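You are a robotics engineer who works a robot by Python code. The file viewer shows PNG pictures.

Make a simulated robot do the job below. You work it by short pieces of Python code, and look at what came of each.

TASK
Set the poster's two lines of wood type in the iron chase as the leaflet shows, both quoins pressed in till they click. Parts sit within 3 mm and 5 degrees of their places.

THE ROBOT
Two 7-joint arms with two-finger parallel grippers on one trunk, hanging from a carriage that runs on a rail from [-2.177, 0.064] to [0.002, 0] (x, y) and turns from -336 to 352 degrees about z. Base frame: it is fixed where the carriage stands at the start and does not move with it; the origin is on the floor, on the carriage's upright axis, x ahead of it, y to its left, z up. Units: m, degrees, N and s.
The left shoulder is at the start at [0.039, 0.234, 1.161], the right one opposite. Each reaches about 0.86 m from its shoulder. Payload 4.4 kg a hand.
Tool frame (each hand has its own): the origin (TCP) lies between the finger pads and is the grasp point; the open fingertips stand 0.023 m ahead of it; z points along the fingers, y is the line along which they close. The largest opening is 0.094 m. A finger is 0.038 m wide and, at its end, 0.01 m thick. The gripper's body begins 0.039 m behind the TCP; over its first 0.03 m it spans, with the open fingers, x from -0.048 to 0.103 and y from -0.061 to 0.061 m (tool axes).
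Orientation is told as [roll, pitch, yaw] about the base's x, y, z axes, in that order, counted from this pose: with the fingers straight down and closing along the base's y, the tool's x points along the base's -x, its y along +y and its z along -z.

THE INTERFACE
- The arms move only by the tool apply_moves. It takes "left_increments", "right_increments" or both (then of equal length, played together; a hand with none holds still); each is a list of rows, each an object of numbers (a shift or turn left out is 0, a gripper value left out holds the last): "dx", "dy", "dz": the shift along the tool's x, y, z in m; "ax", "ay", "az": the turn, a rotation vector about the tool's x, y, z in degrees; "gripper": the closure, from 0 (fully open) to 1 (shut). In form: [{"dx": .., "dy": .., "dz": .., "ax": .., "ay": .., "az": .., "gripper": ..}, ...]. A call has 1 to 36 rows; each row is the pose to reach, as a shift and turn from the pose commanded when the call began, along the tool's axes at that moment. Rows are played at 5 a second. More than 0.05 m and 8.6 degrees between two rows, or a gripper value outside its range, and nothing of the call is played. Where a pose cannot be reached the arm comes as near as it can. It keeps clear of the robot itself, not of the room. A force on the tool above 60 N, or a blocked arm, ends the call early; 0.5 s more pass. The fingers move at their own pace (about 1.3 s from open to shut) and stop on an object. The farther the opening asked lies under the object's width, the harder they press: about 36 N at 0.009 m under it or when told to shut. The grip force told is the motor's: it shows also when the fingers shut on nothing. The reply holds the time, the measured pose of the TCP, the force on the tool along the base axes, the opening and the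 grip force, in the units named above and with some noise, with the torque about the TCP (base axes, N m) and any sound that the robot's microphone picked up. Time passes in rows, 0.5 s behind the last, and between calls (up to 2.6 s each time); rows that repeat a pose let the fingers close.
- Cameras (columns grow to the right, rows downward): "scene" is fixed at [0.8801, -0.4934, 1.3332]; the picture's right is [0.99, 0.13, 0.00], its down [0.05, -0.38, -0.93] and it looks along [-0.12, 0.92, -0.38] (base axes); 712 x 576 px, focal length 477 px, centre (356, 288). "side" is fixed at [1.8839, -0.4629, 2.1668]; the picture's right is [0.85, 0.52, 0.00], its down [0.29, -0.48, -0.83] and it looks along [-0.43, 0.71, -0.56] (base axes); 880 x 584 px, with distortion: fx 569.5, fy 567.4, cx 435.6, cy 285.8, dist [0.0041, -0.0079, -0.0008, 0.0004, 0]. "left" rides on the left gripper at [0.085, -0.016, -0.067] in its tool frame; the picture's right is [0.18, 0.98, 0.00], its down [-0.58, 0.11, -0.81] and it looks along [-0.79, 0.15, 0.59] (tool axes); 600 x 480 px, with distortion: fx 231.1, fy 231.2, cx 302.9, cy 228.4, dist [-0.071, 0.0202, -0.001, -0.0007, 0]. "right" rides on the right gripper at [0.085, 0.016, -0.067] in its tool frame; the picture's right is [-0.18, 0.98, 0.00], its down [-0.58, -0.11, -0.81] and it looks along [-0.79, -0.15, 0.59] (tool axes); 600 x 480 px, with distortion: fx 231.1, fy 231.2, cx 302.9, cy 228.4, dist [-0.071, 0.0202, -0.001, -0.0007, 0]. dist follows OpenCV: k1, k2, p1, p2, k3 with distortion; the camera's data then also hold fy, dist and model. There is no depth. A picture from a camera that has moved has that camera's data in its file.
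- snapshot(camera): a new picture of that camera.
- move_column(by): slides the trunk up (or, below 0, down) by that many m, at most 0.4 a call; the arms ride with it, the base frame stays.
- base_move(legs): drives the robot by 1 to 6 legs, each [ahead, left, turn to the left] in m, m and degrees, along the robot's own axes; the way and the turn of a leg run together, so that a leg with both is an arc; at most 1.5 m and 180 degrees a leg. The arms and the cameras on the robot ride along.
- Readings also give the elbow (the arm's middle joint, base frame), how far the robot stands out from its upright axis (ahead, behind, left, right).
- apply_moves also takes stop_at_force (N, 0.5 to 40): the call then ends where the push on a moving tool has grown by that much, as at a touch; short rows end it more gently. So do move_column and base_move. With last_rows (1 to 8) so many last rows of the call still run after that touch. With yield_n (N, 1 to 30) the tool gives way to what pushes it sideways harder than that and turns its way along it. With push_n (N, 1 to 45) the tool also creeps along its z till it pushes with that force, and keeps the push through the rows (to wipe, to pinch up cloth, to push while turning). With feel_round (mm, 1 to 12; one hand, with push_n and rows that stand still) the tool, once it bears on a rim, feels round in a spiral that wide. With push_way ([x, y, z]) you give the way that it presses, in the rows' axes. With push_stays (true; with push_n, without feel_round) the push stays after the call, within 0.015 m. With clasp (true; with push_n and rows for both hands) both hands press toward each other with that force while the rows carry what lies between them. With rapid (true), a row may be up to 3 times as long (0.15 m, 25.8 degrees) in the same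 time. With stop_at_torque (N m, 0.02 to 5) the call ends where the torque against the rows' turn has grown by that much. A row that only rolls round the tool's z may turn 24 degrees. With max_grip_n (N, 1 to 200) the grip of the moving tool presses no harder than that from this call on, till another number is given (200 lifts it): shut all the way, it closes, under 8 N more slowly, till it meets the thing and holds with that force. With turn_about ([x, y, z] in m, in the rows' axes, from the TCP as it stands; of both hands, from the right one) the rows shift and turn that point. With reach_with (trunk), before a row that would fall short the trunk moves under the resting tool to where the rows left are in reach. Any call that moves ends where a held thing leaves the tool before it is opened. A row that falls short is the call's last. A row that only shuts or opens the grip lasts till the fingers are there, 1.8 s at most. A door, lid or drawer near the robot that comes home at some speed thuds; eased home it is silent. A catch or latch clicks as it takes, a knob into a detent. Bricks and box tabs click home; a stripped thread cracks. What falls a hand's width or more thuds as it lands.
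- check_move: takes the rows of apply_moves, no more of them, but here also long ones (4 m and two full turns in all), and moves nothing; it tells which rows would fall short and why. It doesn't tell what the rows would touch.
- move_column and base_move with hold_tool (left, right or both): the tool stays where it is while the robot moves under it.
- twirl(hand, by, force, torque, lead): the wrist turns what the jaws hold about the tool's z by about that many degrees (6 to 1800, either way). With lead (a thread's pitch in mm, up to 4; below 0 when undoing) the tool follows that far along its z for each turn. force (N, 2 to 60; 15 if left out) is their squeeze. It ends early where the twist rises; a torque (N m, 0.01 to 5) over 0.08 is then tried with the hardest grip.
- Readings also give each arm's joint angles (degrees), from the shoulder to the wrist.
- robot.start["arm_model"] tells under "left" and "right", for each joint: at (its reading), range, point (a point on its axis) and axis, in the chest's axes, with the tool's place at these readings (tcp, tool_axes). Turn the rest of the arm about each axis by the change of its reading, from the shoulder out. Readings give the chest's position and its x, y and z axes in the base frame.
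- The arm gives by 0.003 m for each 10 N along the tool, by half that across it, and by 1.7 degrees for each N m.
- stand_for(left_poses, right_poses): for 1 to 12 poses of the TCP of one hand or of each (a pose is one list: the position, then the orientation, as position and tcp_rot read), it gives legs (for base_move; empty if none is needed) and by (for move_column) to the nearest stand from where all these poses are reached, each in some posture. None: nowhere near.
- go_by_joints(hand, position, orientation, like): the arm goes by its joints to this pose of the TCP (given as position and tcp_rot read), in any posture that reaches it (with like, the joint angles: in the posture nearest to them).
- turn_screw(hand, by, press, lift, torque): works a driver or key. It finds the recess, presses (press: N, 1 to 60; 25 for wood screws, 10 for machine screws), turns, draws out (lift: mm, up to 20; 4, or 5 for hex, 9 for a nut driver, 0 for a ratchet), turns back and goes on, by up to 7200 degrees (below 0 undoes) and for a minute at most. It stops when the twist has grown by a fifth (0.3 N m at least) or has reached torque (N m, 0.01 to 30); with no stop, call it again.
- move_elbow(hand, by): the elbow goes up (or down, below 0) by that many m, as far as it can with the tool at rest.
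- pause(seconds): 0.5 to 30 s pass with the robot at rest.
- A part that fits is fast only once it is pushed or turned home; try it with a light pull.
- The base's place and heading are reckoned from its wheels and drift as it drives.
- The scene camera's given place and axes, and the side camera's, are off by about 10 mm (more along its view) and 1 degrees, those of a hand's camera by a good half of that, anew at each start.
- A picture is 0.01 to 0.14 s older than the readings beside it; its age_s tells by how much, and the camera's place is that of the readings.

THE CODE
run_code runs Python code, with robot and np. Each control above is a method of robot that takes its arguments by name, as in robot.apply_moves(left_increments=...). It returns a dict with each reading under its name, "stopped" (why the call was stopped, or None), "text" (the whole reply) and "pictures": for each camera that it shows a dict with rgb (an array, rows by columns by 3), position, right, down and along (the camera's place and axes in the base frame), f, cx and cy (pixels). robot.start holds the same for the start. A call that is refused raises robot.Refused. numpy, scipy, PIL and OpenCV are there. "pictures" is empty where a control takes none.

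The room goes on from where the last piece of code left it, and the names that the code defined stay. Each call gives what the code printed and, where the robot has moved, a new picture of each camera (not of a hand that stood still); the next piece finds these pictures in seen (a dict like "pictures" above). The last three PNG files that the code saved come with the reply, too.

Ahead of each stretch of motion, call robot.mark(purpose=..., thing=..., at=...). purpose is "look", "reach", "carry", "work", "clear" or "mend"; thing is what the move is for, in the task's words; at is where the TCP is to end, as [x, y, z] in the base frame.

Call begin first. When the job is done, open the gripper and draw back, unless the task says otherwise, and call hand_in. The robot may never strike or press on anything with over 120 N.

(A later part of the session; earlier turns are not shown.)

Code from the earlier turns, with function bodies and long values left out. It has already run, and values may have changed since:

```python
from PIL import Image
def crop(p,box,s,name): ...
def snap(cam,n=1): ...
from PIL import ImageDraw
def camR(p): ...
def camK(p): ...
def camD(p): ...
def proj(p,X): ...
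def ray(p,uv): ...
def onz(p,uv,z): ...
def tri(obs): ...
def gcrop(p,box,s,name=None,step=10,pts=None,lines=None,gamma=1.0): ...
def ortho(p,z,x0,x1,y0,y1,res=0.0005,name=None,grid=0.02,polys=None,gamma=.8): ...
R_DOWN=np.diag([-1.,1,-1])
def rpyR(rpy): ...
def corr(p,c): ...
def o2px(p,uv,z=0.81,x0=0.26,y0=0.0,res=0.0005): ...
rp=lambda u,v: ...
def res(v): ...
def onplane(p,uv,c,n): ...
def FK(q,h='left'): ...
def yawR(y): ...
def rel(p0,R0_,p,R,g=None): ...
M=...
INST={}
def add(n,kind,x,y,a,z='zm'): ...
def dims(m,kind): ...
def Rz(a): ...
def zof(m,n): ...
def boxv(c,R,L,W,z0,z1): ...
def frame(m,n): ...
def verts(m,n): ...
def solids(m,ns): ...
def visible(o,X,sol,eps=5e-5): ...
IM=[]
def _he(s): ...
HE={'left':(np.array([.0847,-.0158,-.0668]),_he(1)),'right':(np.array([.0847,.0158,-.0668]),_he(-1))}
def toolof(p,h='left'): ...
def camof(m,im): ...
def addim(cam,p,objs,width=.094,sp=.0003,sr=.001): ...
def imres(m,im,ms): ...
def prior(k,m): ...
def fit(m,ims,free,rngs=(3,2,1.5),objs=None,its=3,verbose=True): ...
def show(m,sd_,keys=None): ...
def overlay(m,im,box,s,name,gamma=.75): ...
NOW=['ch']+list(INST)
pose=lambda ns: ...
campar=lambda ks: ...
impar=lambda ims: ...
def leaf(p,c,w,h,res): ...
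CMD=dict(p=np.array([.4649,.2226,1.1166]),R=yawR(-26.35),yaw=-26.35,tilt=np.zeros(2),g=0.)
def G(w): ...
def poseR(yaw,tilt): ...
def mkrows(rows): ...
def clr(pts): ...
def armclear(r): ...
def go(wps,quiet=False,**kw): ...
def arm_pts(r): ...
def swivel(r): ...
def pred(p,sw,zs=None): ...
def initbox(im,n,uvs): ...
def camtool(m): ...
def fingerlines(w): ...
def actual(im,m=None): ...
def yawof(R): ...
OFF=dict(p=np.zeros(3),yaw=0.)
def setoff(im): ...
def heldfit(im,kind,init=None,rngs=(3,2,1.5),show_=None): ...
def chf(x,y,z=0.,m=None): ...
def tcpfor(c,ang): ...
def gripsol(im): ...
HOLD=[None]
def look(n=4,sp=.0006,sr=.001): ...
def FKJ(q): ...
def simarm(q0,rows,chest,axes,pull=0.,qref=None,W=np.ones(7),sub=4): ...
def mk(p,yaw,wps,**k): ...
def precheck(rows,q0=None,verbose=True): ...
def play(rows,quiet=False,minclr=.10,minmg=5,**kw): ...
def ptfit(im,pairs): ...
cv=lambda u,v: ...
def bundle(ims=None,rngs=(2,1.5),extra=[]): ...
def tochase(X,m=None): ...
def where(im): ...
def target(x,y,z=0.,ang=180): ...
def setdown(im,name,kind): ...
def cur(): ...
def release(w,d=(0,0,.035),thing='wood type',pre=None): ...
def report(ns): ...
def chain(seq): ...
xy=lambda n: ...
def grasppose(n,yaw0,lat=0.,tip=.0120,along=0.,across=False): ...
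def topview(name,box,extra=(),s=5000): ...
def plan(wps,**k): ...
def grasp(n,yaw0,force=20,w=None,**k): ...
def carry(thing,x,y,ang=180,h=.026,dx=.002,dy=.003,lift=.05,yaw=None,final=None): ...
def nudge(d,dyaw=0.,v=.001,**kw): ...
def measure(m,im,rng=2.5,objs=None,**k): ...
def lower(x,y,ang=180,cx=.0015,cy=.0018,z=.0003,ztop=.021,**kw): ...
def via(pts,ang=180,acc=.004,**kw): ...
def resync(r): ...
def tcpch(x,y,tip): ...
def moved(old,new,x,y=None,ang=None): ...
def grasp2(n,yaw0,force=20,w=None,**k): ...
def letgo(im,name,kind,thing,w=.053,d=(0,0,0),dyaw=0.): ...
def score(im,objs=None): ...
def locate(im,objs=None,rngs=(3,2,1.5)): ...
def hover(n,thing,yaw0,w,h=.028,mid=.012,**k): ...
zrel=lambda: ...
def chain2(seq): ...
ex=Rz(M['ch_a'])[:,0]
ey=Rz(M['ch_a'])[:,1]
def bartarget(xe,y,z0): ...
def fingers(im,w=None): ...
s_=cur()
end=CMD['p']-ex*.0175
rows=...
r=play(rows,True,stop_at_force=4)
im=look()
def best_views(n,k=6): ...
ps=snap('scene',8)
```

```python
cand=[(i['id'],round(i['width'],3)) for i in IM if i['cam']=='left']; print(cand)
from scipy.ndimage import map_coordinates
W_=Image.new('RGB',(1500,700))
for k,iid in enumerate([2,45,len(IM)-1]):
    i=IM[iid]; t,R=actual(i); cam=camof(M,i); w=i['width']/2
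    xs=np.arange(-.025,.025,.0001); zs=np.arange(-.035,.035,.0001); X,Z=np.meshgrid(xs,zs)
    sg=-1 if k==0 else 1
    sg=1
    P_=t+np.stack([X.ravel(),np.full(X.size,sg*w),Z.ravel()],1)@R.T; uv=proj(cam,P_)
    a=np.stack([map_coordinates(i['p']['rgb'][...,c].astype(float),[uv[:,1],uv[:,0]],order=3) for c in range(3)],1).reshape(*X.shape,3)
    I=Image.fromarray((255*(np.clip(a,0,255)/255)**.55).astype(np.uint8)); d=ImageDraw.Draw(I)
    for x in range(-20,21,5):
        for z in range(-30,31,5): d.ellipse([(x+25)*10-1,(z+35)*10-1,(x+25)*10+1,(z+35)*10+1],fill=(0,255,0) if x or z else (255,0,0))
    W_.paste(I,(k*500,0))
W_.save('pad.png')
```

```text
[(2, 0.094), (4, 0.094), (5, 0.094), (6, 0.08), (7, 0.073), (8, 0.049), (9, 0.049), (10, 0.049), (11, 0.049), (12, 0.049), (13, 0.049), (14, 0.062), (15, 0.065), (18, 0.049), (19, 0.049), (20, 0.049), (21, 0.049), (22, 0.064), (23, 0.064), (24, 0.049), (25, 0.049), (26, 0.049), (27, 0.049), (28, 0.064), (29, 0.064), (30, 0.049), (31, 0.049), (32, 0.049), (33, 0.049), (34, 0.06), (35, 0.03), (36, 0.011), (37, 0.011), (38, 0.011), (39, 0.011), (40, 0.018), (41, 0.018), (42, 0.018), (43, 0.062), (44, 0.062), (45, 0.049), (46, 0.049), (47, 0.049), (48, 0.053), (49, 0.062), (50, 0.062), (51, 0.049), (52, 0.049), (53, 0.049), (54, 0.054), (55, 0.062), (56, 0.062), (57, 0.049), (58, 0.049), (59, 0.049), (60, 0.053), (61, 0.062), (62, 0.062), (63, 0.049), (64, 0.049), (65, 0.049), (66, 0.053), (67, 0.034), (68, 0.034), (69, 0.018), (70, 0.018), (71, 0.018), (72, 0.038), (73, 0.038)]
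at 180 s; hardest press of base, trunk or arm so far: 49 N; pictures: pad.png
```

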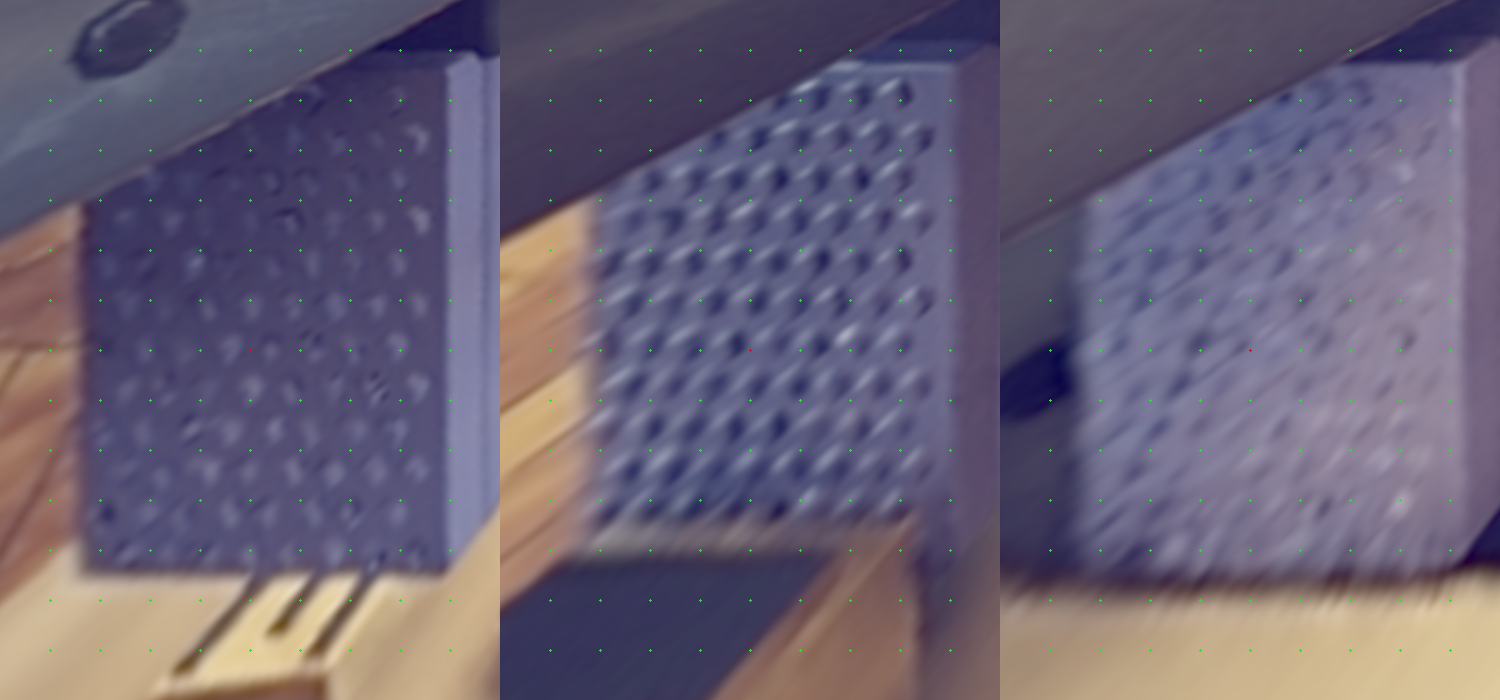

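```python
for y0,lat in [(-136,.013),(-136,-.013),(43,.013),(43,-.013)]:
    p,y=grasppose('Q1',y0,lat=lat,tip=.0135); c=frame(M,'Q1')[0]
    print(y0,lat,p.round(4),round(y,1),'quoin in down-frame',((c-p)@Rz(np.radians(y))).round(4))
```

```text
-136 0.013 [0.3827 0.3813 0.8271] -136.4 quoin in down-frame [-0.013  -0.     -0.0365]
-136 -0.013 [0.4016 0.3992 0.8271] -136.4 quoin in down-frame [ 0.013   0.     -0.0365]
43 0.013 [0.3827 0.3813 0.8271] 43.6 quoin in down-frame [ 0.013   0.     -0.0365]
43 -0.013 [0.4016 0.3992 0.8271] 43.6 quoin in down-frame [-0.013  -0.     -0.0365]
at 180 s; hardest press of base, trunk or arm so far: 49 N; pictures: none, as the robot has not moved
```

```python
def sim(segs):
    sv=dict(CMD); q=None
    for wps in segs:
        rows=plan(wps,wmax=8.4); c,mg,q=precheck(rows,q); print('      rows',len(rows))
        s=rows[-1]; CMD.update(p=s[:3].copy(),yaw=s[3],tilt=s[4:6].copy(),g=s[6])
    CMD.update(sv)
Wi=M['Wi']
for (y0,lat),(y2,lat2) in [((-136,.013),(-62,.013)),((43,-.013),(-62,.013))]:
    p,y=grasppose('Q1',y0,lat=lat,tip=.0135); p2,yy=grasppose('Q2',y2,lat=lat2,tip=.0135); print('---',y,yy,p2)
    t1=tcpch(.1523,Wi/2+.036,.0135); t2=tcpch(.1523,Wi/2-.036,.0135); U=lambda h:np.array([0,0,h])
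    sim([[dict(d=ex*.010+U(.03),r=.015),dict(p=p+U(.04),yaw=y,tilt=[0,0],w=.046),dict(p=p+U(.028))],[dict(p=p)],
         [dict(d=U(.045),r=.015),dict(p=t1+U(.042),yaw=-1.7),dict(p=t1+U(.02))],[dict(p=t1)],
         [dict(d=U(.035),r=.015),dict(p=p2+U(.04),yaw=yy),dict(p=p2)],[dict(d=U(.045),r=.015),dict(p=t2+U(.042),yaw=-1.7),dict(p=t2)]])
p,y=grasppose('Q1',-136,lat=.013,tip=.0135);pb,yb=grasppose('Q1',43,lat=-.013,tip=.0135)
topview('tv.png',(.33,.66,.08,.5),[(p,y,.046),(pb,yb,.04),(p2,yy,.046),(t1,-1.7,.04),(t2,-1.7,.04)],s=3000)
```

```text
--- -136.4244694394865 -62.354002126445856 [0.5003123  0.16226009 0.82713482]
   pre: clear 0.222 margin [78. 66. 64. 43. 67. 55. 94.] q [ 12.  79. -82. 100.  45. -29. -63.] sw 56
      rows 15
   pre: clear 0.208 margin [ 77.  69.  65.  45. 118.  86. 107.] q [ 11.  75. -81.  94.  46. -27. -65.] sw 56
      rows 4
   pre: clear 0.211 margin [ 76.  66.  66.  42.  84.  64. 108.] q [ 20.  60. -53.  57.  79. -51.  14.] sw 14
      rows 26
   pre: clear 0.284 margin [ 86.  80.  94.  49.  85.  64. 159.] q [ 20.  57. -52.  51.  79. -50.  10.] sw 12
      rows 3
   pre: clear 0.264 margin [ 83.  73.  86.  51.  85.  53. 156.] q [ 20.  50. -61.  86.  49. -60.  -1.] sw -2
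      rows 17
   pre: clear 0.265 margin [ 81.  74.  87.  50.  99.  51. 146.] q [ 17.  52. -42.  60.  64. -57.  22.] sw -1
      rows 17
--- 43.5755305605135 -62.354002126445856 [0.5003123  0.16226009 0.82713482]
   pre: clear 0.238 margin [69. 66. 67. 46. 67. 54. 66.] q [  3.  79. -70.  96.  54. -29. 106.] sw 53
      rows 25
   pre: clear 0.224 margin [ 67.  69.  78.  49. 109.  86.  67.] q [  1.  75. -68.  91.  55. -28. 103.] sw 52
      rows 4
   pre: clear 0.226 margin [66. 66. 80. 46. 83. 65. 67.] q [ 21.  61. -56.  57.  81. -50.  14.] sw 16
      rows 16
   pre: clear 0.287 margin [ 87.  80.  91.  49.  83.  65. 159.] q [ 21.  57. -55.  51.  81. -49.  11.] sw 14
      rows 3
   pre: clear 0.268 margin [ 85.  74.  84.  51.  84.  53. 156.] q [ 21.  51. -63.  86.  50. -59.   0.] sw -1
      rows 17
   pre: clear 0.269 margin [ 82.  74.  85.  50.  98.  52. 146.] q [ 18.  52. -44.  60.  65. -56.  22.] sw 0
      rows 17
at 180 s; hardest press of base, trunk or arm so far: 49 N; pictures: tv.png
```

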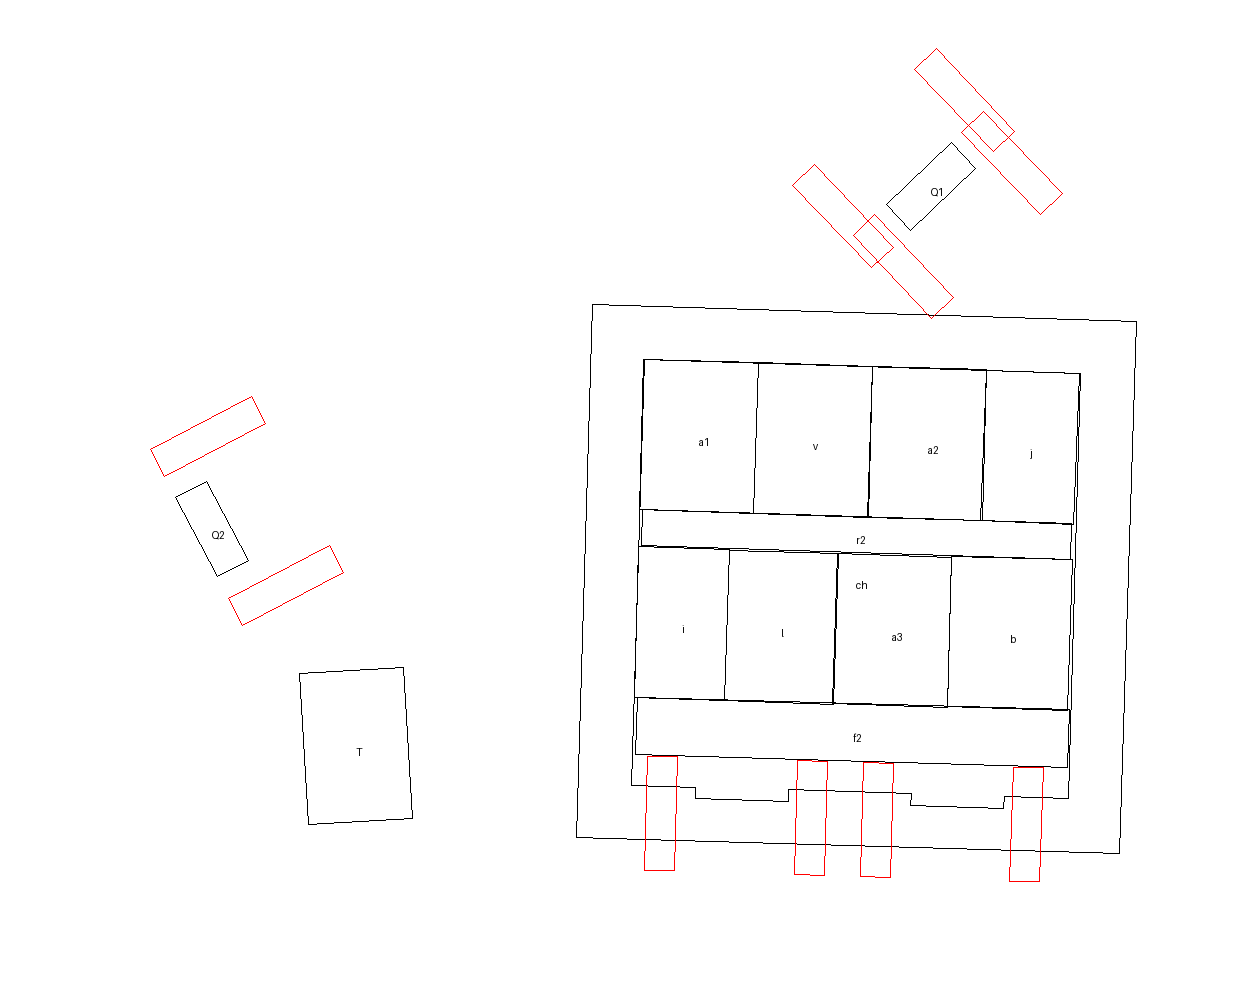

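```python
U=lambda h:np.array([0,0,h])
d=ex*.008+U(.030)
robot.mark(purpose='clear',thing='wood bar',at=(CMD['p']+d+OFF['p']).round(4).tolist())
r=play(plan([dict(d=d,tilt=CMD['tilt']*.7)],v=.015,acc=.008),True)
im=look(); locate(im); imA=im
overlay(M,im,(60,0,600,270),2.9,'c.png',gamma=.6)
def hoverq(n,thing,yaw0,w,h=.022,mid=.014,**k):
    p,y=grasppose(n,yaw0,**k); robot.mark(purpose='reach',thing=thing,at=p.round(4).tolist())
    p=p-OFF['p']
    r=play(plan([dict(p=p+[0,0,h+mid],yaw=y-OFF['yaw'],w=w,tilt=[0,0]),dict(p=p+[0,0,h])],wmax=8.4)); im=look()
    locate(im,[o for o in NOW if o!=n])
    overlay(M,im,(60,0,560,270),3,'a.png',gamma=.7); return im
OFF['p']=np.array([.0012,.0015,.0008])
im=hoverq('Q1','quoin',-136,.046,lat=.013,tip=.0135)
```

```text
n 5 stop None cmd [  0.5788   0.3709   0.8653 -91.6338] cam-cmd [0.5 1.  0.2] [0.29 0.19 0.14] read-cmd [0.5 1.  0.2] F [0.4, -0.1, -0.1] T [0.0, 0.01, 0.0] w 0.038 0.1 ["left joints allow a turn about the tool's z of: [100.0, -240.0]", 'hardest press of base, trunk or arm so far: 49 N']
   score 718 [ 0.5 -0.   0.2] off [0.96 0.6  0.04] [0.26 0.15 0.12]
   pre: clear 0.218 margin [79. 67. 62. 43. 71. 61. 98.] q [ 13.  78. -83.  99.  45. -28. -63.] sw 57
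n 13 stop None cmd [   0.3815    0.3798    0.8483 -136.5473] cam-cmd [ 0.1 -0.1  0.5] [0.01 0.28 0.05] read-cmd [ 0.1 -0.1  0.5] F [-0.1, 0.1, 0.4] T [-0.01, -0.01, 0.05] w 0.0458 0.0 ["left joints allow a turn about the tool's z of: [140.0, -360.0]", 'hardest press of base, trunk or arm so far: 49 N']
   q [17.0, 78.1, -87.9, 98.6, 45.0, -27.9, -62.0] elbow [0.3278, 0.5009, 1.3077] chest [-0.0006, 0.0007, 1.4112] clear [0.332 0.219]
   score 409 [-1.3 -0.6 -1.4] off [ 0.37  0.53 -0.71] [0.07 0.21 0.08]
at 185 s; hardest press of base, trunk or arm so far: 49 N; pictures: scene, left, side, c.png, a.png
```

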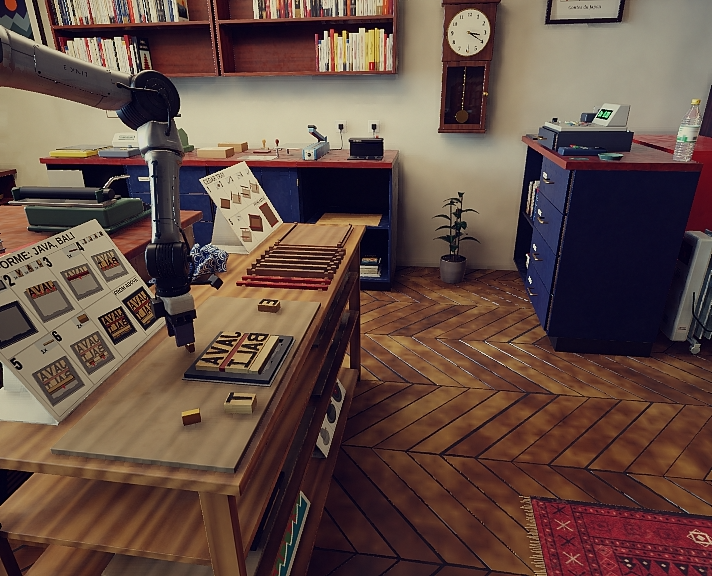

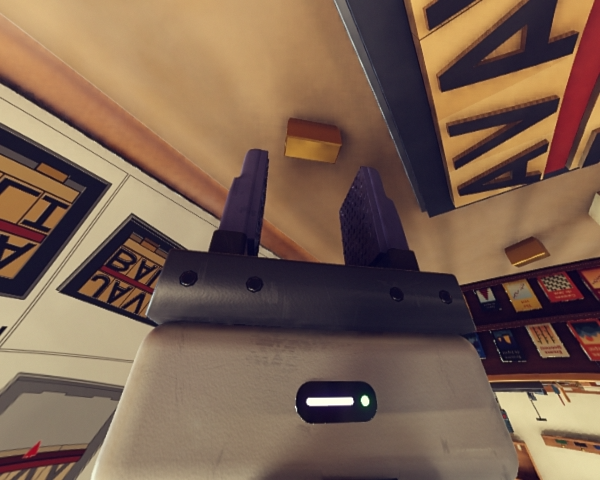

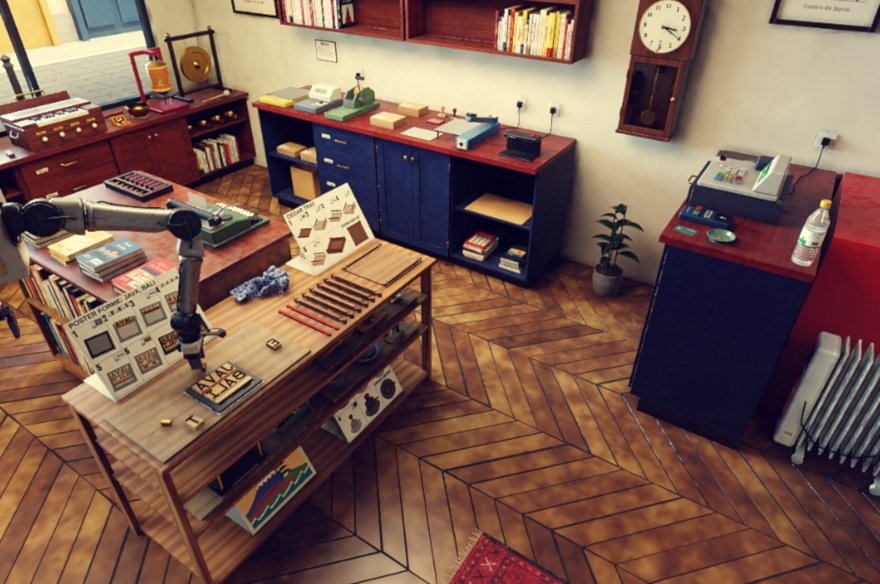

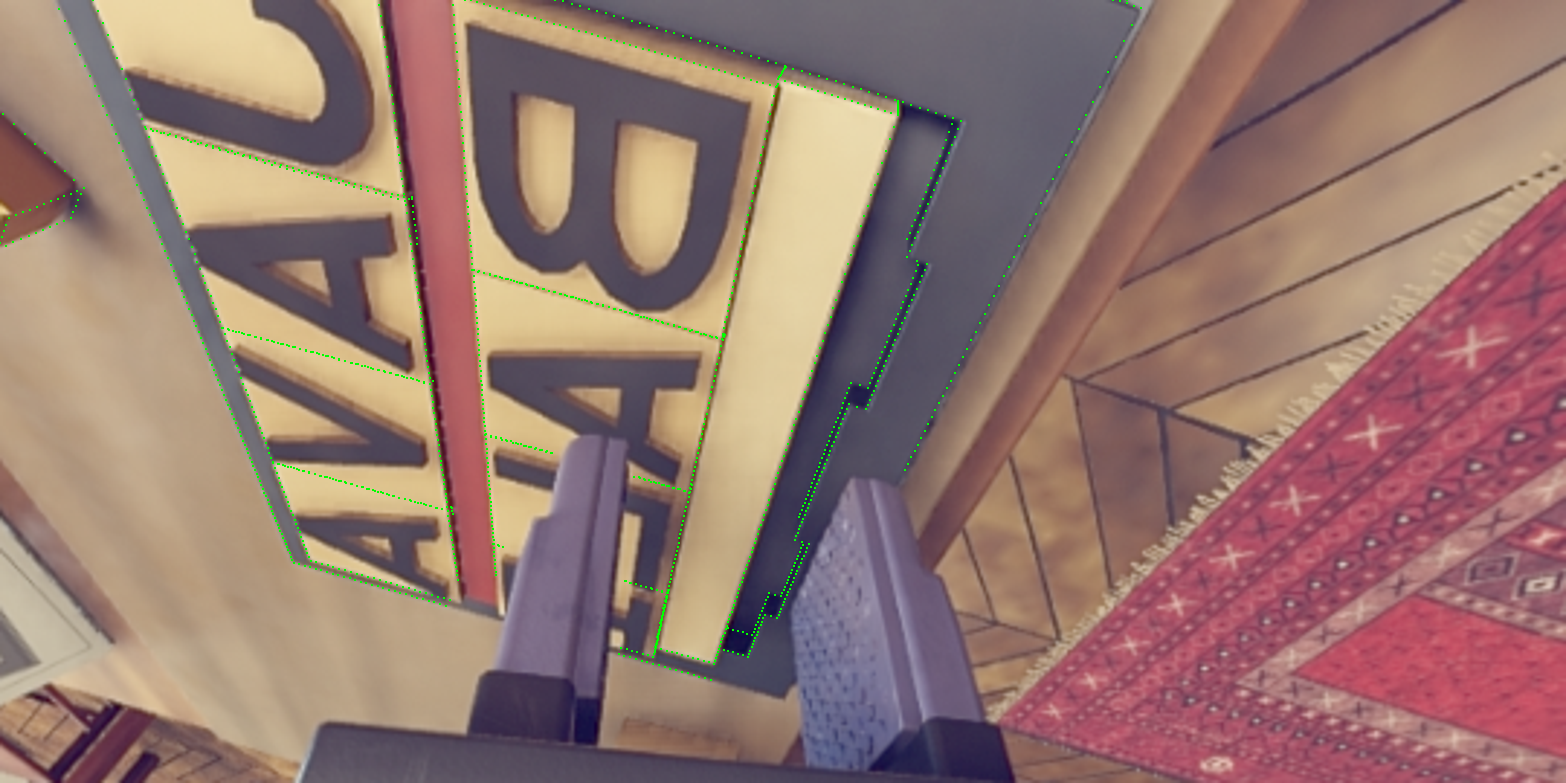

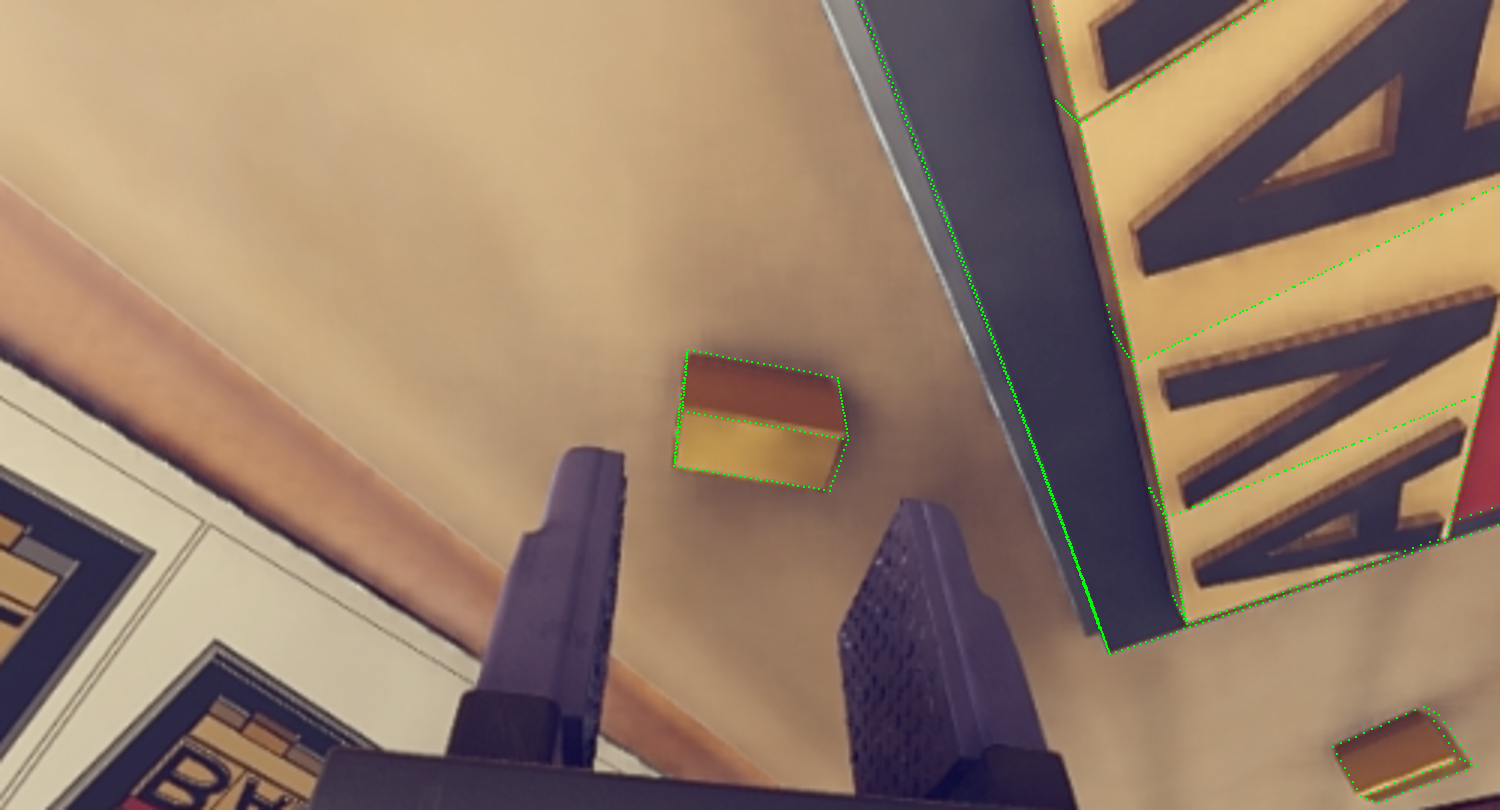

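```python
from scipy.spatial import ConvexHull
from scipy.optimize import least_squares
QD=dict(L=.030,W=.012,H=.0207,cl=.001,cw=.001,hc=.004,b=.0006)
def qverts(d):
    S=np.array([[1,1],[1,-1],[-1,-1],[-1,1]])
    return np.vstack([np.c_[S*[l/2,w/2],np.full(4,z)] for l,w,z in [(d['L']-2*d['cl'],d['W']-2*d['cw'],0),(d['L'],d['W'],d['hc']),(d['L'],d['W'],d['H']-d['b']),(d['L']-2*d['b'],d['W']-2*d['b'],d['H'])]])
def qworld(n,d,ps=None):
    c,R=frame(M,n)
    if ps is not None: c=np.r_[ps[:2],c[2]]; R=Rz(ps[2])
    return qverts(d)@R.T+c
def qmeas(i,V,rng,cam=None,sol=None):
    cam=cam or camof(M,i); uv=proj(cam,V); Pc=(V-cam['position'])@np.array([cam['right'],cam['down'],cam['along']]).T
    h=ConvexHull(Pc[:,:2]/Pc[:,2:]).vertices; out=[]
    for a,b in zip(h,np.roll(h,-1)):
        L=np.linalg.norm(uv[a]-uv[b])
        if L<3: continue
        for t in (np.arange(int(L/1.5))+.5)/int(L/1.5):
            X=V[a]*(1-t)+V[b]*t
            if sol is not None and not visible(cam['position'],X[None],sol)[0]: continue
            q=proj(cam,np.array([X,X+(V[b]-V[a])*.01])); e=q[1]-q[0]; e/=np.linalg.norm(e); nn=np.array([e[1],-e[0]])
            if not(4<q[0,0]<595 and 4<q[0,1]<475): continue
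            ss=np.arange(-rng-.5,rng+.501,.1); Q=q[0]+ss[:,None]*nn
            pr=np.stack([map_coordinates(i['f'][c],[Q[:,1],Q[:,0]],order=1) for c in range(3)],1)
            g=np.linalg.norm(pr[10:]-pr[:-10],axis=1); k=g.argmax()
            if k in(0,len(g)-1) or g[k]<5: continue
            wgt=np.clip(g-.7*g[k],0,None)*(np.abs(np.arange(len(g))-k)<12); s0=(ss[5:-5]*wgt).sum()/wgt.sum()
            out.append((a,b,t,*(q[0]+s0*nn),*nn,min(1,g[k]/20)))
    return np.array(out)
def qres(cam,V,ms):
    X=V[ms[:,0].astype(int)]*(1-ms[:,2:3])+V[ms[:,1].astype(int)]*ms[:,2:3]
    return ((proj(cam,X)-ms[:,3:5])*ms[:,5:7]).sum(1)*ms[:,7]
views=[('Q1',k) for k in (19,20,21,22,25,26,27,28,58,59,60,64,65,66,73,len(IM)-1)]+[('Q2',k) for k in (43,44,45,61,63)]
keys=['L','W','H','cl','cw','hc']; x=np.r_[[QD[k] for k in keys],[M[k] for k in pose(['Q1','Q2'])],np.zeros(2*len(views))]; x0=x.copy()
cams=[camof(M,IM[k]) for n,k in views]
def unpack(x):
    d=dict(QD,**dict(zip(keys,x[:6]))); return d,{'Q1':qworld('Q1',d,x[6:9]),'Q2':qworld('Q2',d,x[9:12])}
def camsh(j,x): return dict(cams[j],cx=cams[j]['cx']+x[12+2*j],cy=cams[j]['cy']+x[13+2*j])
for rng in (2.5,2,1.5,1.2):
    d,Vs=unpack(x); MS=[qmeas(IM[k],Vs[n],rng,camsh(j,x)) for j,(n,k) in enumerate(views)]
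    def f(x):
        d,Vs=unpack(x); return np.concatenate([qres(camsh(j,x),Vs[n],MS[j]) for j,(n,k) in enumerate(views)]+[x[12:]*1.0,(x[:6]-x0[:6])/.01])
    o=least_squares(f,x,loss='soft_l1',f_scale=.3,x_scale=np.r_[np.full(8,.001),.02,.001,.001,.02,np.ones(2*len(views))]); x=o.x
    print({k:round(v*1e3,2) for k,v in zip(keys,x)},x[6:12].round(4),np.median(np.abs(o.fun)).round(3))
print(x[12:].reshape(-1,2).round(1).tolist())
d,Vs=unpack(x); W_=Image.new('RGB',(1600,800))
for kk,j in enumerate([2,6,9,12,14,15,18,20]):
    n,k=views[j]; uv=proj(camsh(j,x),Vs[n]); c=uv.mean(0); h=int(max(np.ptp(uv[:,0]),np.ptp(uv[:,1]))*.6)+3
    W_.paste(gcrop(IM[k]['p'],(int(c[0])-h,int(c[1])-h,int(c[0])+h,int(c[1])+h),400/(2*h),None,step=10000,gamma=.6,pts=uv),((kk%4)*400,(kk//4)*400))
W_.save('q.png')
gcrop(im['p'],(0,110,170,330),5,'lf.png',step=1000,gamma=.7)
```

```text
{'L': np.float64(29.77), 'W': np.float64(12.07), 'H': np.float64(21.42), 'cl': np.float64(1.19), 'cw': np.float64(0.72), 'hc': np.float64(4.69)} [0.3922 0.3903 2.3311 0.5062 0.1504 0.4912] 0.166
{'L': np.float64(29.79), 'W': np.float64(12.04), 'H': np.float64(21.42), 'cl': np.float64(1.2), 'cw': np.float64(0.69), 'hc': np.float64(4.55)} [0.3922 0.3903 2.3305 0.506  0.1502 0.4911] 0.16
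{'L': np.float64(29.86), 'W': np.float64(11.86), 'H': np.float64(21.46), 'cl': np.float64(1.2), 'cw': np.float64(0.56), 'hc': np.float64(4.57)} [0.3922 0.3903 2.3302 0.5057 0.1501 0.4877] 0.14
{'L': np.float64(29.98), 'W': np.float64(11.74), 'H': np.float64(21.47), 'cl': np.float64(1.23), 'cw': np.float64(0.44), 'hc': np.float64(4.71)} [0.3922 0.3902 2.33   0.5057 0.1501 0.4857] 0.121
[[0.3, -0.3], [0.7, -0.2], [0.6, -0.3], [0.1, -0.3], [0.3, -0.3], [0.4, -0.4], [0.5, -0.4], [-0.1, -0.5], [0.3, -0.5], [0.4, -0.6], [0.2, -0.4], [-0.7, -0.6], [-0.9, -0.8], [-0.7, -0.7], [0.2, -0.3], [-0.6, -0.2], [0.0, -1.6], [0.1, -2.0], [0.0, -2.1], [-2.0, 2.3], [1.3, 0.1]]
at 185 s; hardest press of base, trunk or arm so far: 49 N; pictures: q.png, lf.png
```

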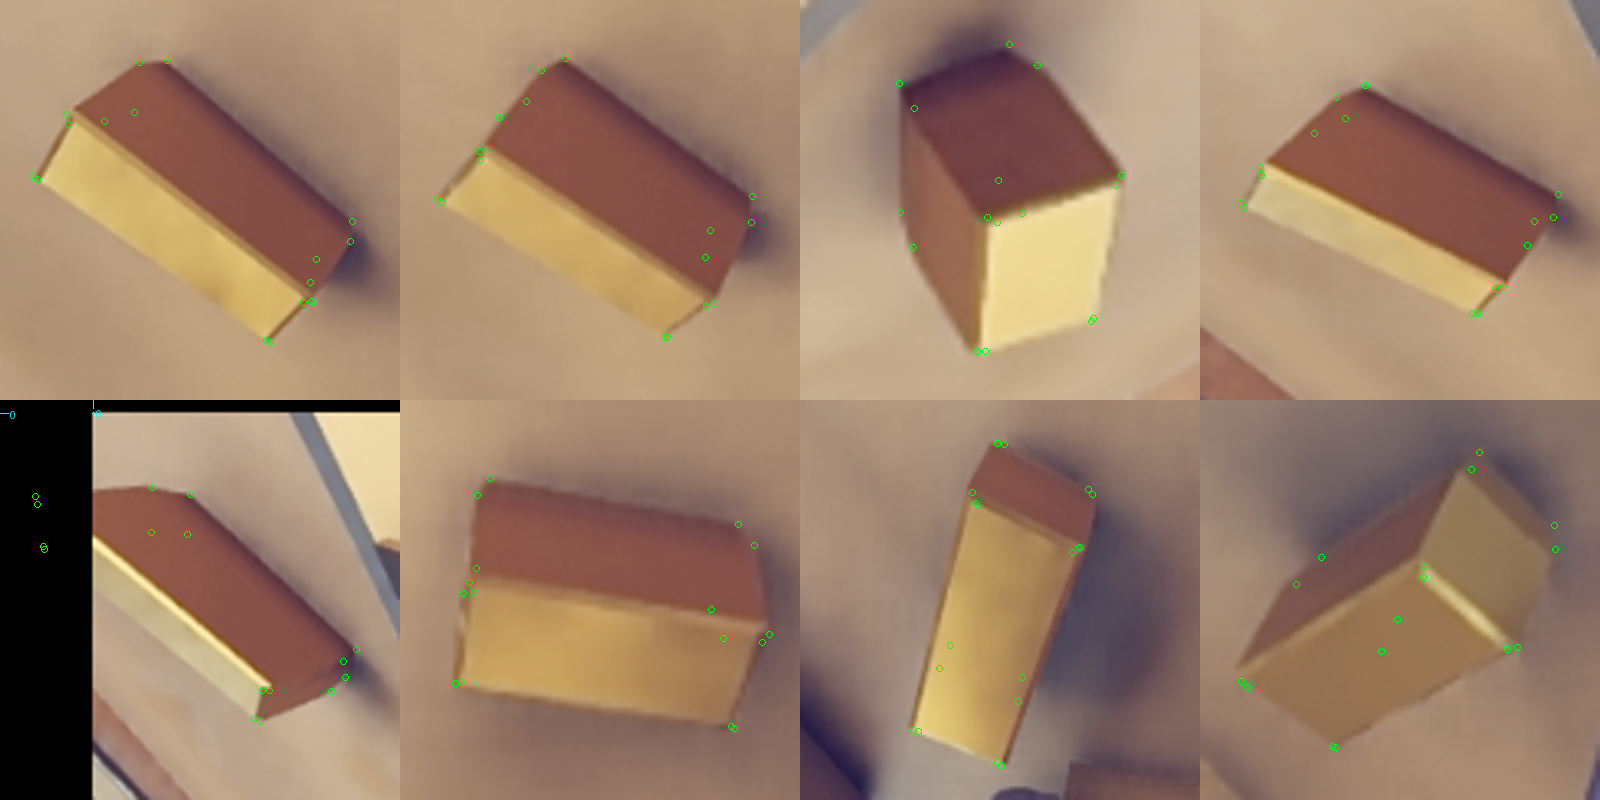

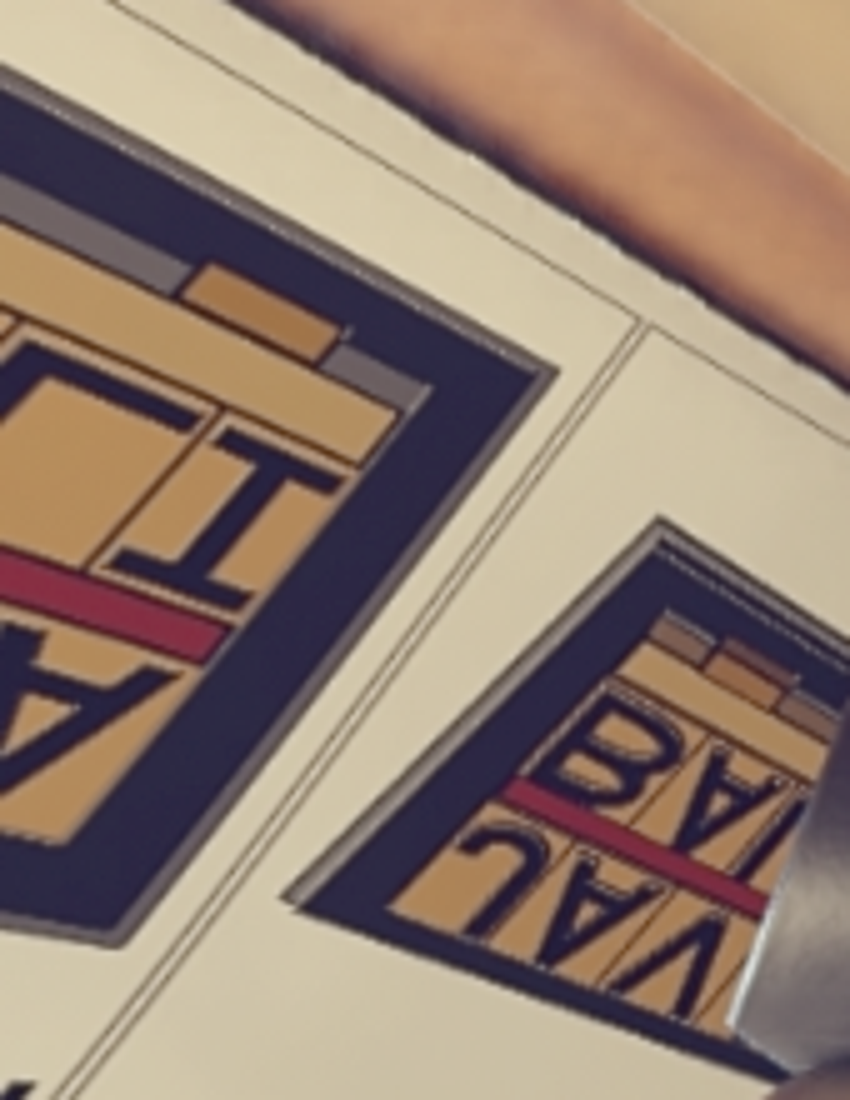

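```python
QD.update(L=.030,W=.012,H=.0214,cl=.0013,cw=.0008,hc=.0046)
M.update(Q1_x=.3922,Q1_y=.3903,Q1_a=2.3305,Q2_x=.5062,Q2_y=.1504,Q2_a=.490,wq=.0119,hq=.0210)
def qpose(im,n,rngs=(3,2,1.5)):
    cam=camof(M,im); x=np.array([M[k] for k in pose([n])]); x0=x.copy(); sol=gripsol(im)+solids(M,[o for o in im['objs'] if o!=n])
    for rng in rngs:
        ms=qmeas(im,qworld(n,QD,x),rng,cam,sol)
        o=least_squares(lambda x:np.r_[qres(cam,qworld(n,QD,x),ms),(x-x0)/[.004,.004,.02]],x,loss='soft_l1',f_scale=.3,x_scale=[.001,.001,.02]); x=o.x
    print('   ',n,x.round(4),'d',((x-x0)*[1e3,1e3,57.3]).round(2),len(ms),np.median(np.abs(o.fun)).round(2)); M.update(zip(pose([n]),x))
qpose(im,'Q1')
p,y=grasppose('Q1',-136,lat=.0132,tip=.0135); p0=p-OFF['p']; print(p,p0,y,OFF)
r=play(plan([dict(p=p0+[0,0,.011],yaw=y-OFF['yaw'],r=.003),dict(p=p0)],v=.01,acc=.005),True)
im=look(); locate(im,[o for o in NOW if o!='Q1']); qpose(im,'Q1')
t,R=actual(im); print('quoin in tool',((frame(M,'Q1')[0]-t)@R*1e3).round(2))
overlay(M,im,(150,60,500,280),4.4,'a.png',gamma=.7)
```

```text
Q1 [0.3921 0.3906 2.3376] d [-0.13  0.35  0.41] 104 0.18
[0.38256437 0.38148957 0.82713482] [0.38219192 0.38095807 0.82784682] -136.06442958360648 {'p': array([ 0.00037244,  0.0005315 , -0.000712  ]), 'yaw': np.float64(0.07943582830984605)}
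n 6 stop None cmd [   0.3822    0.381     0.8278 -136.1439] cam-cmd [ 1.  -0.5  0.1] [0.15 0.28 0.34] read-cmd [ 1.  -0.5  0.1] F [0.3, 0.3, -0.4] T [-0.01, 0.04, 0.0] w 0.0458 0.0 ["left joints allow a turn about the tool's z of: [150.0, -360.0]", 'hardest press of base, trunk or arm so far: 49 N']
   score 360 [-0.2 -0.3 -0.2] off [ 0.56  0.4  -0.25] [0.03 0.18 0.24]
    Q1 [0.3924 0.3907 2.3387] d [0.28 0.03 0.06] 104 0.15
quoin in tool [13.45  0.08 36.94]
at 186 s; hardest press of base, trunk or arm so far: 49 N; pictures: scene, left, side, a.png
```

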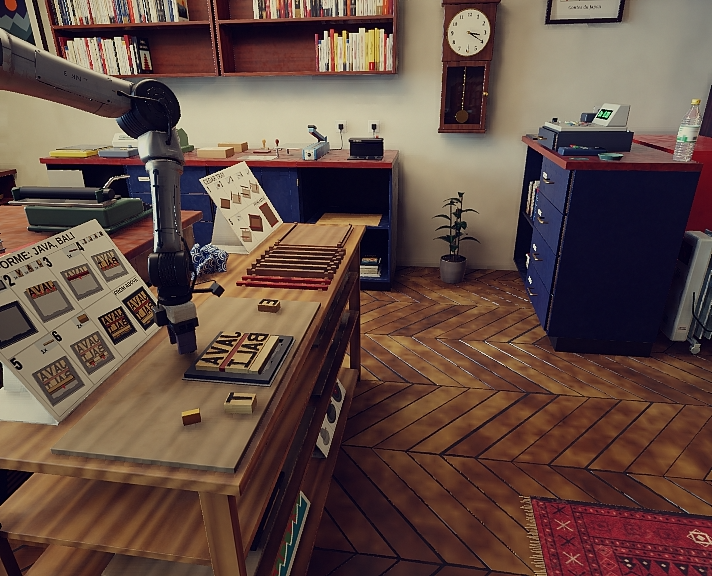

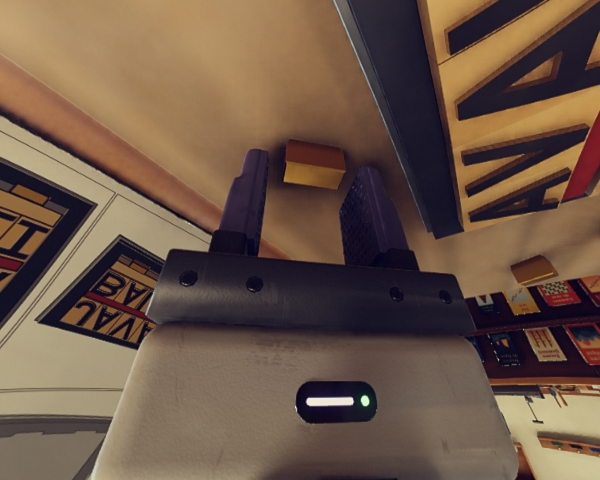

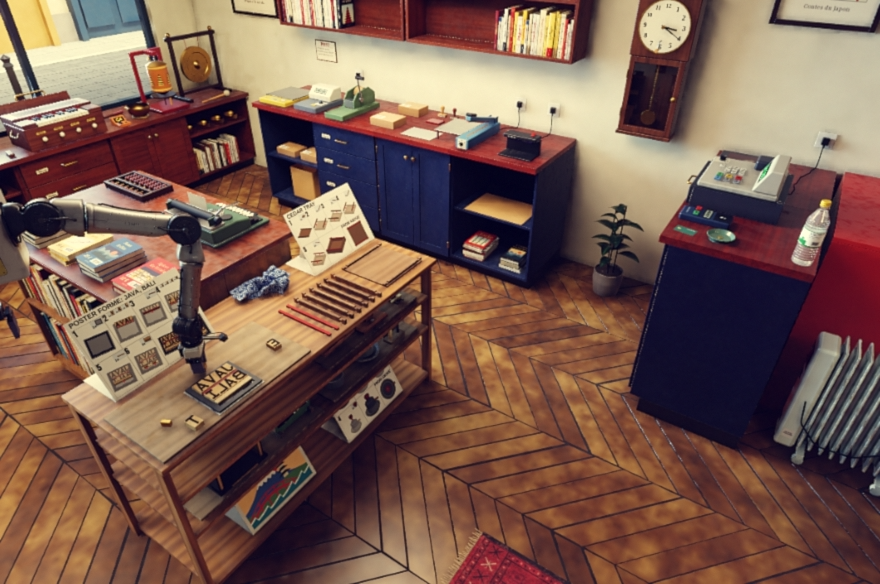

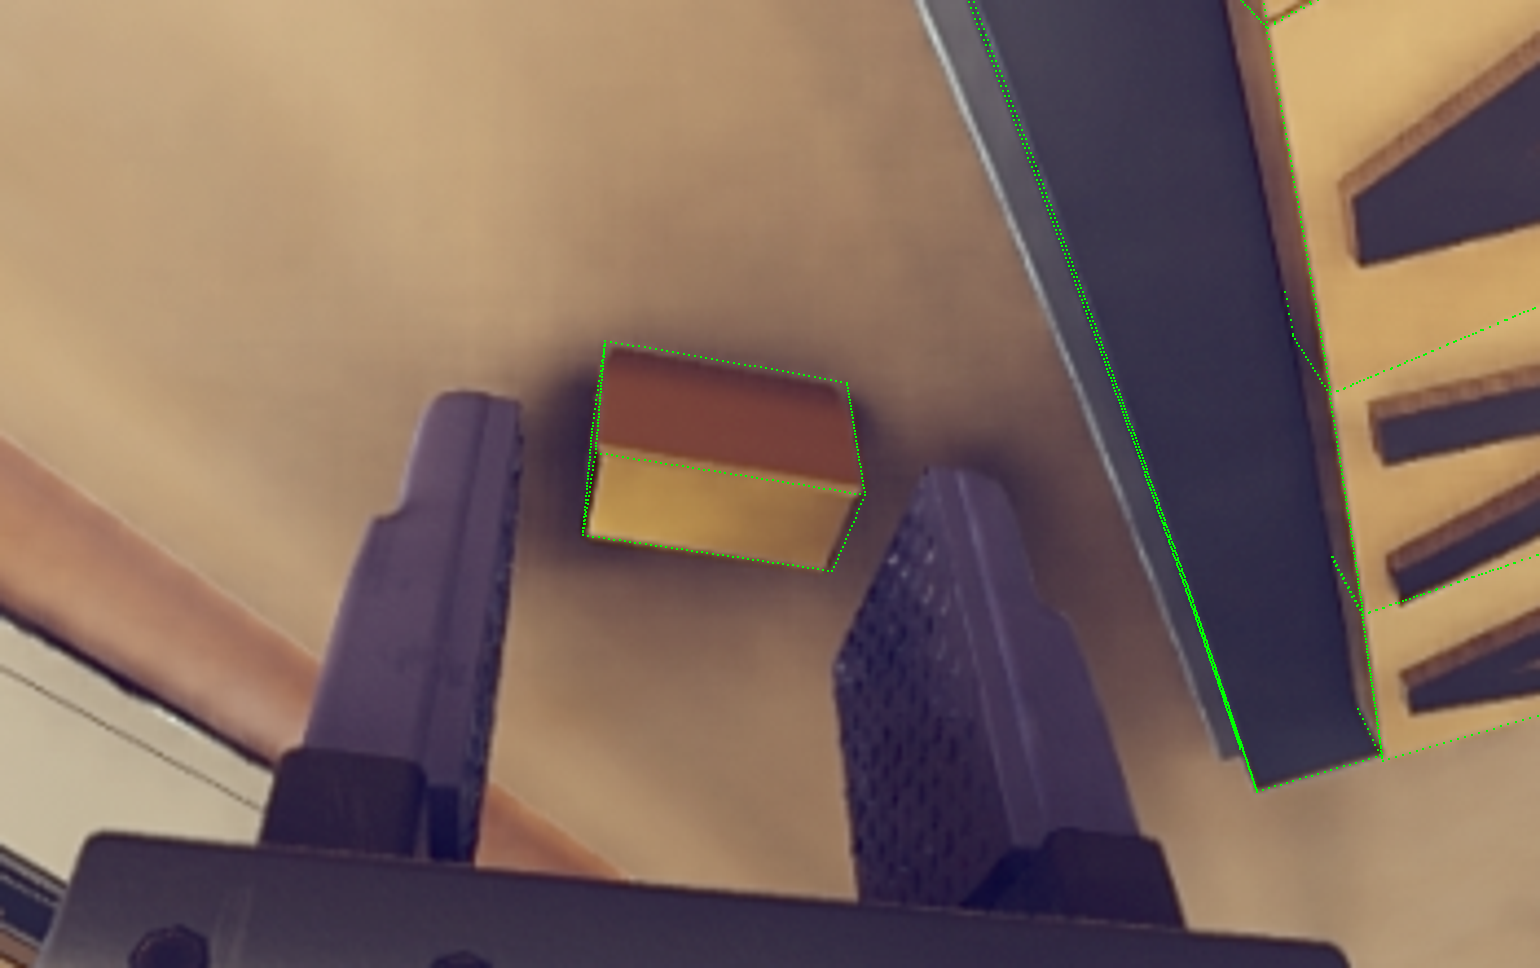

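```python
def qheld(im,init=None,name='b.png',rngs=(3,2,1.5)):
    p=dict(im['p']); p['position']=R_DOWN@HE['left'][0]; p['right'],p['down'],p['along']=HE['left'][1]@R_DOWN.T
    h=dict(im,id=-1,p=p,objs=['H']); INST['H']=dict(kind='Q',z='Hz'); cam=camof(M,h); ks=['H_x','H_y','Hz','H_a','H_r','H_p']
    if init:
        INST['H']['kind']=INST[init]['kind']
        t,R=actual(im); c,Rb=frame(M,init); c=R_DOWN@R.T@(c-t); Rb=R_DOWN@R.T@Rb
        M['H_x'],M['H_y'],M['Hz']=c; M['H_a']=np.round(np.arctan2(Rb[1,0],Rb[0,0])/(np.pi/2))*np.pi/2; M['H_r']=M['H_p']=0.
        QH0[:]=[M[k] for k in ks]
    x=np.array([M[k] for k in ks]); sg=np.array([.001,.0007,.0004,.005,.01,.005])
    def Vof(x): M.update(zip(ks,x)); return qworld('H',QD)
    for rng in rngs:
        ms=qmeas(h,Vof(x),rng,cam,None)
        o=least_squares(lambda x:np.r_[qres(cam,Vof(x),ms),(x-QH0)/sg*.7],x,loss='soft_l1',f_scale=.3,x_scale=sg); x=o.x
    V=Vof(x); print('   qheld',(x*[1e3,1e3,1e3,57.3,57.3,57.3]).round(2),len(ms),np.median(np.abs(o.fun)).round(2))
    if name: gcrop(im['p'],(240,100,400,220),9,name,step=10000,gamma=.6,pts=proj(cam,V))
QH0=np.zeros(6); print(INST['Q1'])
s_=cur(); s_[6]=1
r=play([s_],True,max_grip_n=36); im=look(); locate(im,[o for o in NOW if o!='Q1']); qheld(im,'Q1')
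im['objs'].remove('Q1'); NOW.remove('Q1'); HOLD[0]='Q'; im['held']=solids(M,['H'])[0]
```

```text
{'kind': 'Q', 'z': 'zm'}
n 1 stop None cmd [   0.3822    0.381     0.8278 -136.1439] cam-cmd [ 0.7 -0.5 -0.2] [0.15 0.28 0.34] read-cmd [ 0.7 -0.5 -0.2] F [1.0, -0.2, 0.4] T [-0.03, 0.0, 0.01] w 0.029 35.8 ["left joints allow a turn about the tool's z of: [150.0, -360.0]", 'hardest press of base, trunk or arm so far: 49 N']
   score 384 [-0.  -0.4  0.2] off [ 0.32  0.02 -0.8 ] [0.01 0.18 0.27]
   qheld [-1.371e+01  4.700e-01 -3.658e+01 -9.004e+01 -5.900e-01  6.000e-02] 113 0.15
at 187 s; hardest press of base, trunk or arm so far: 49 N; pictures: scene, left, side, b.png
```

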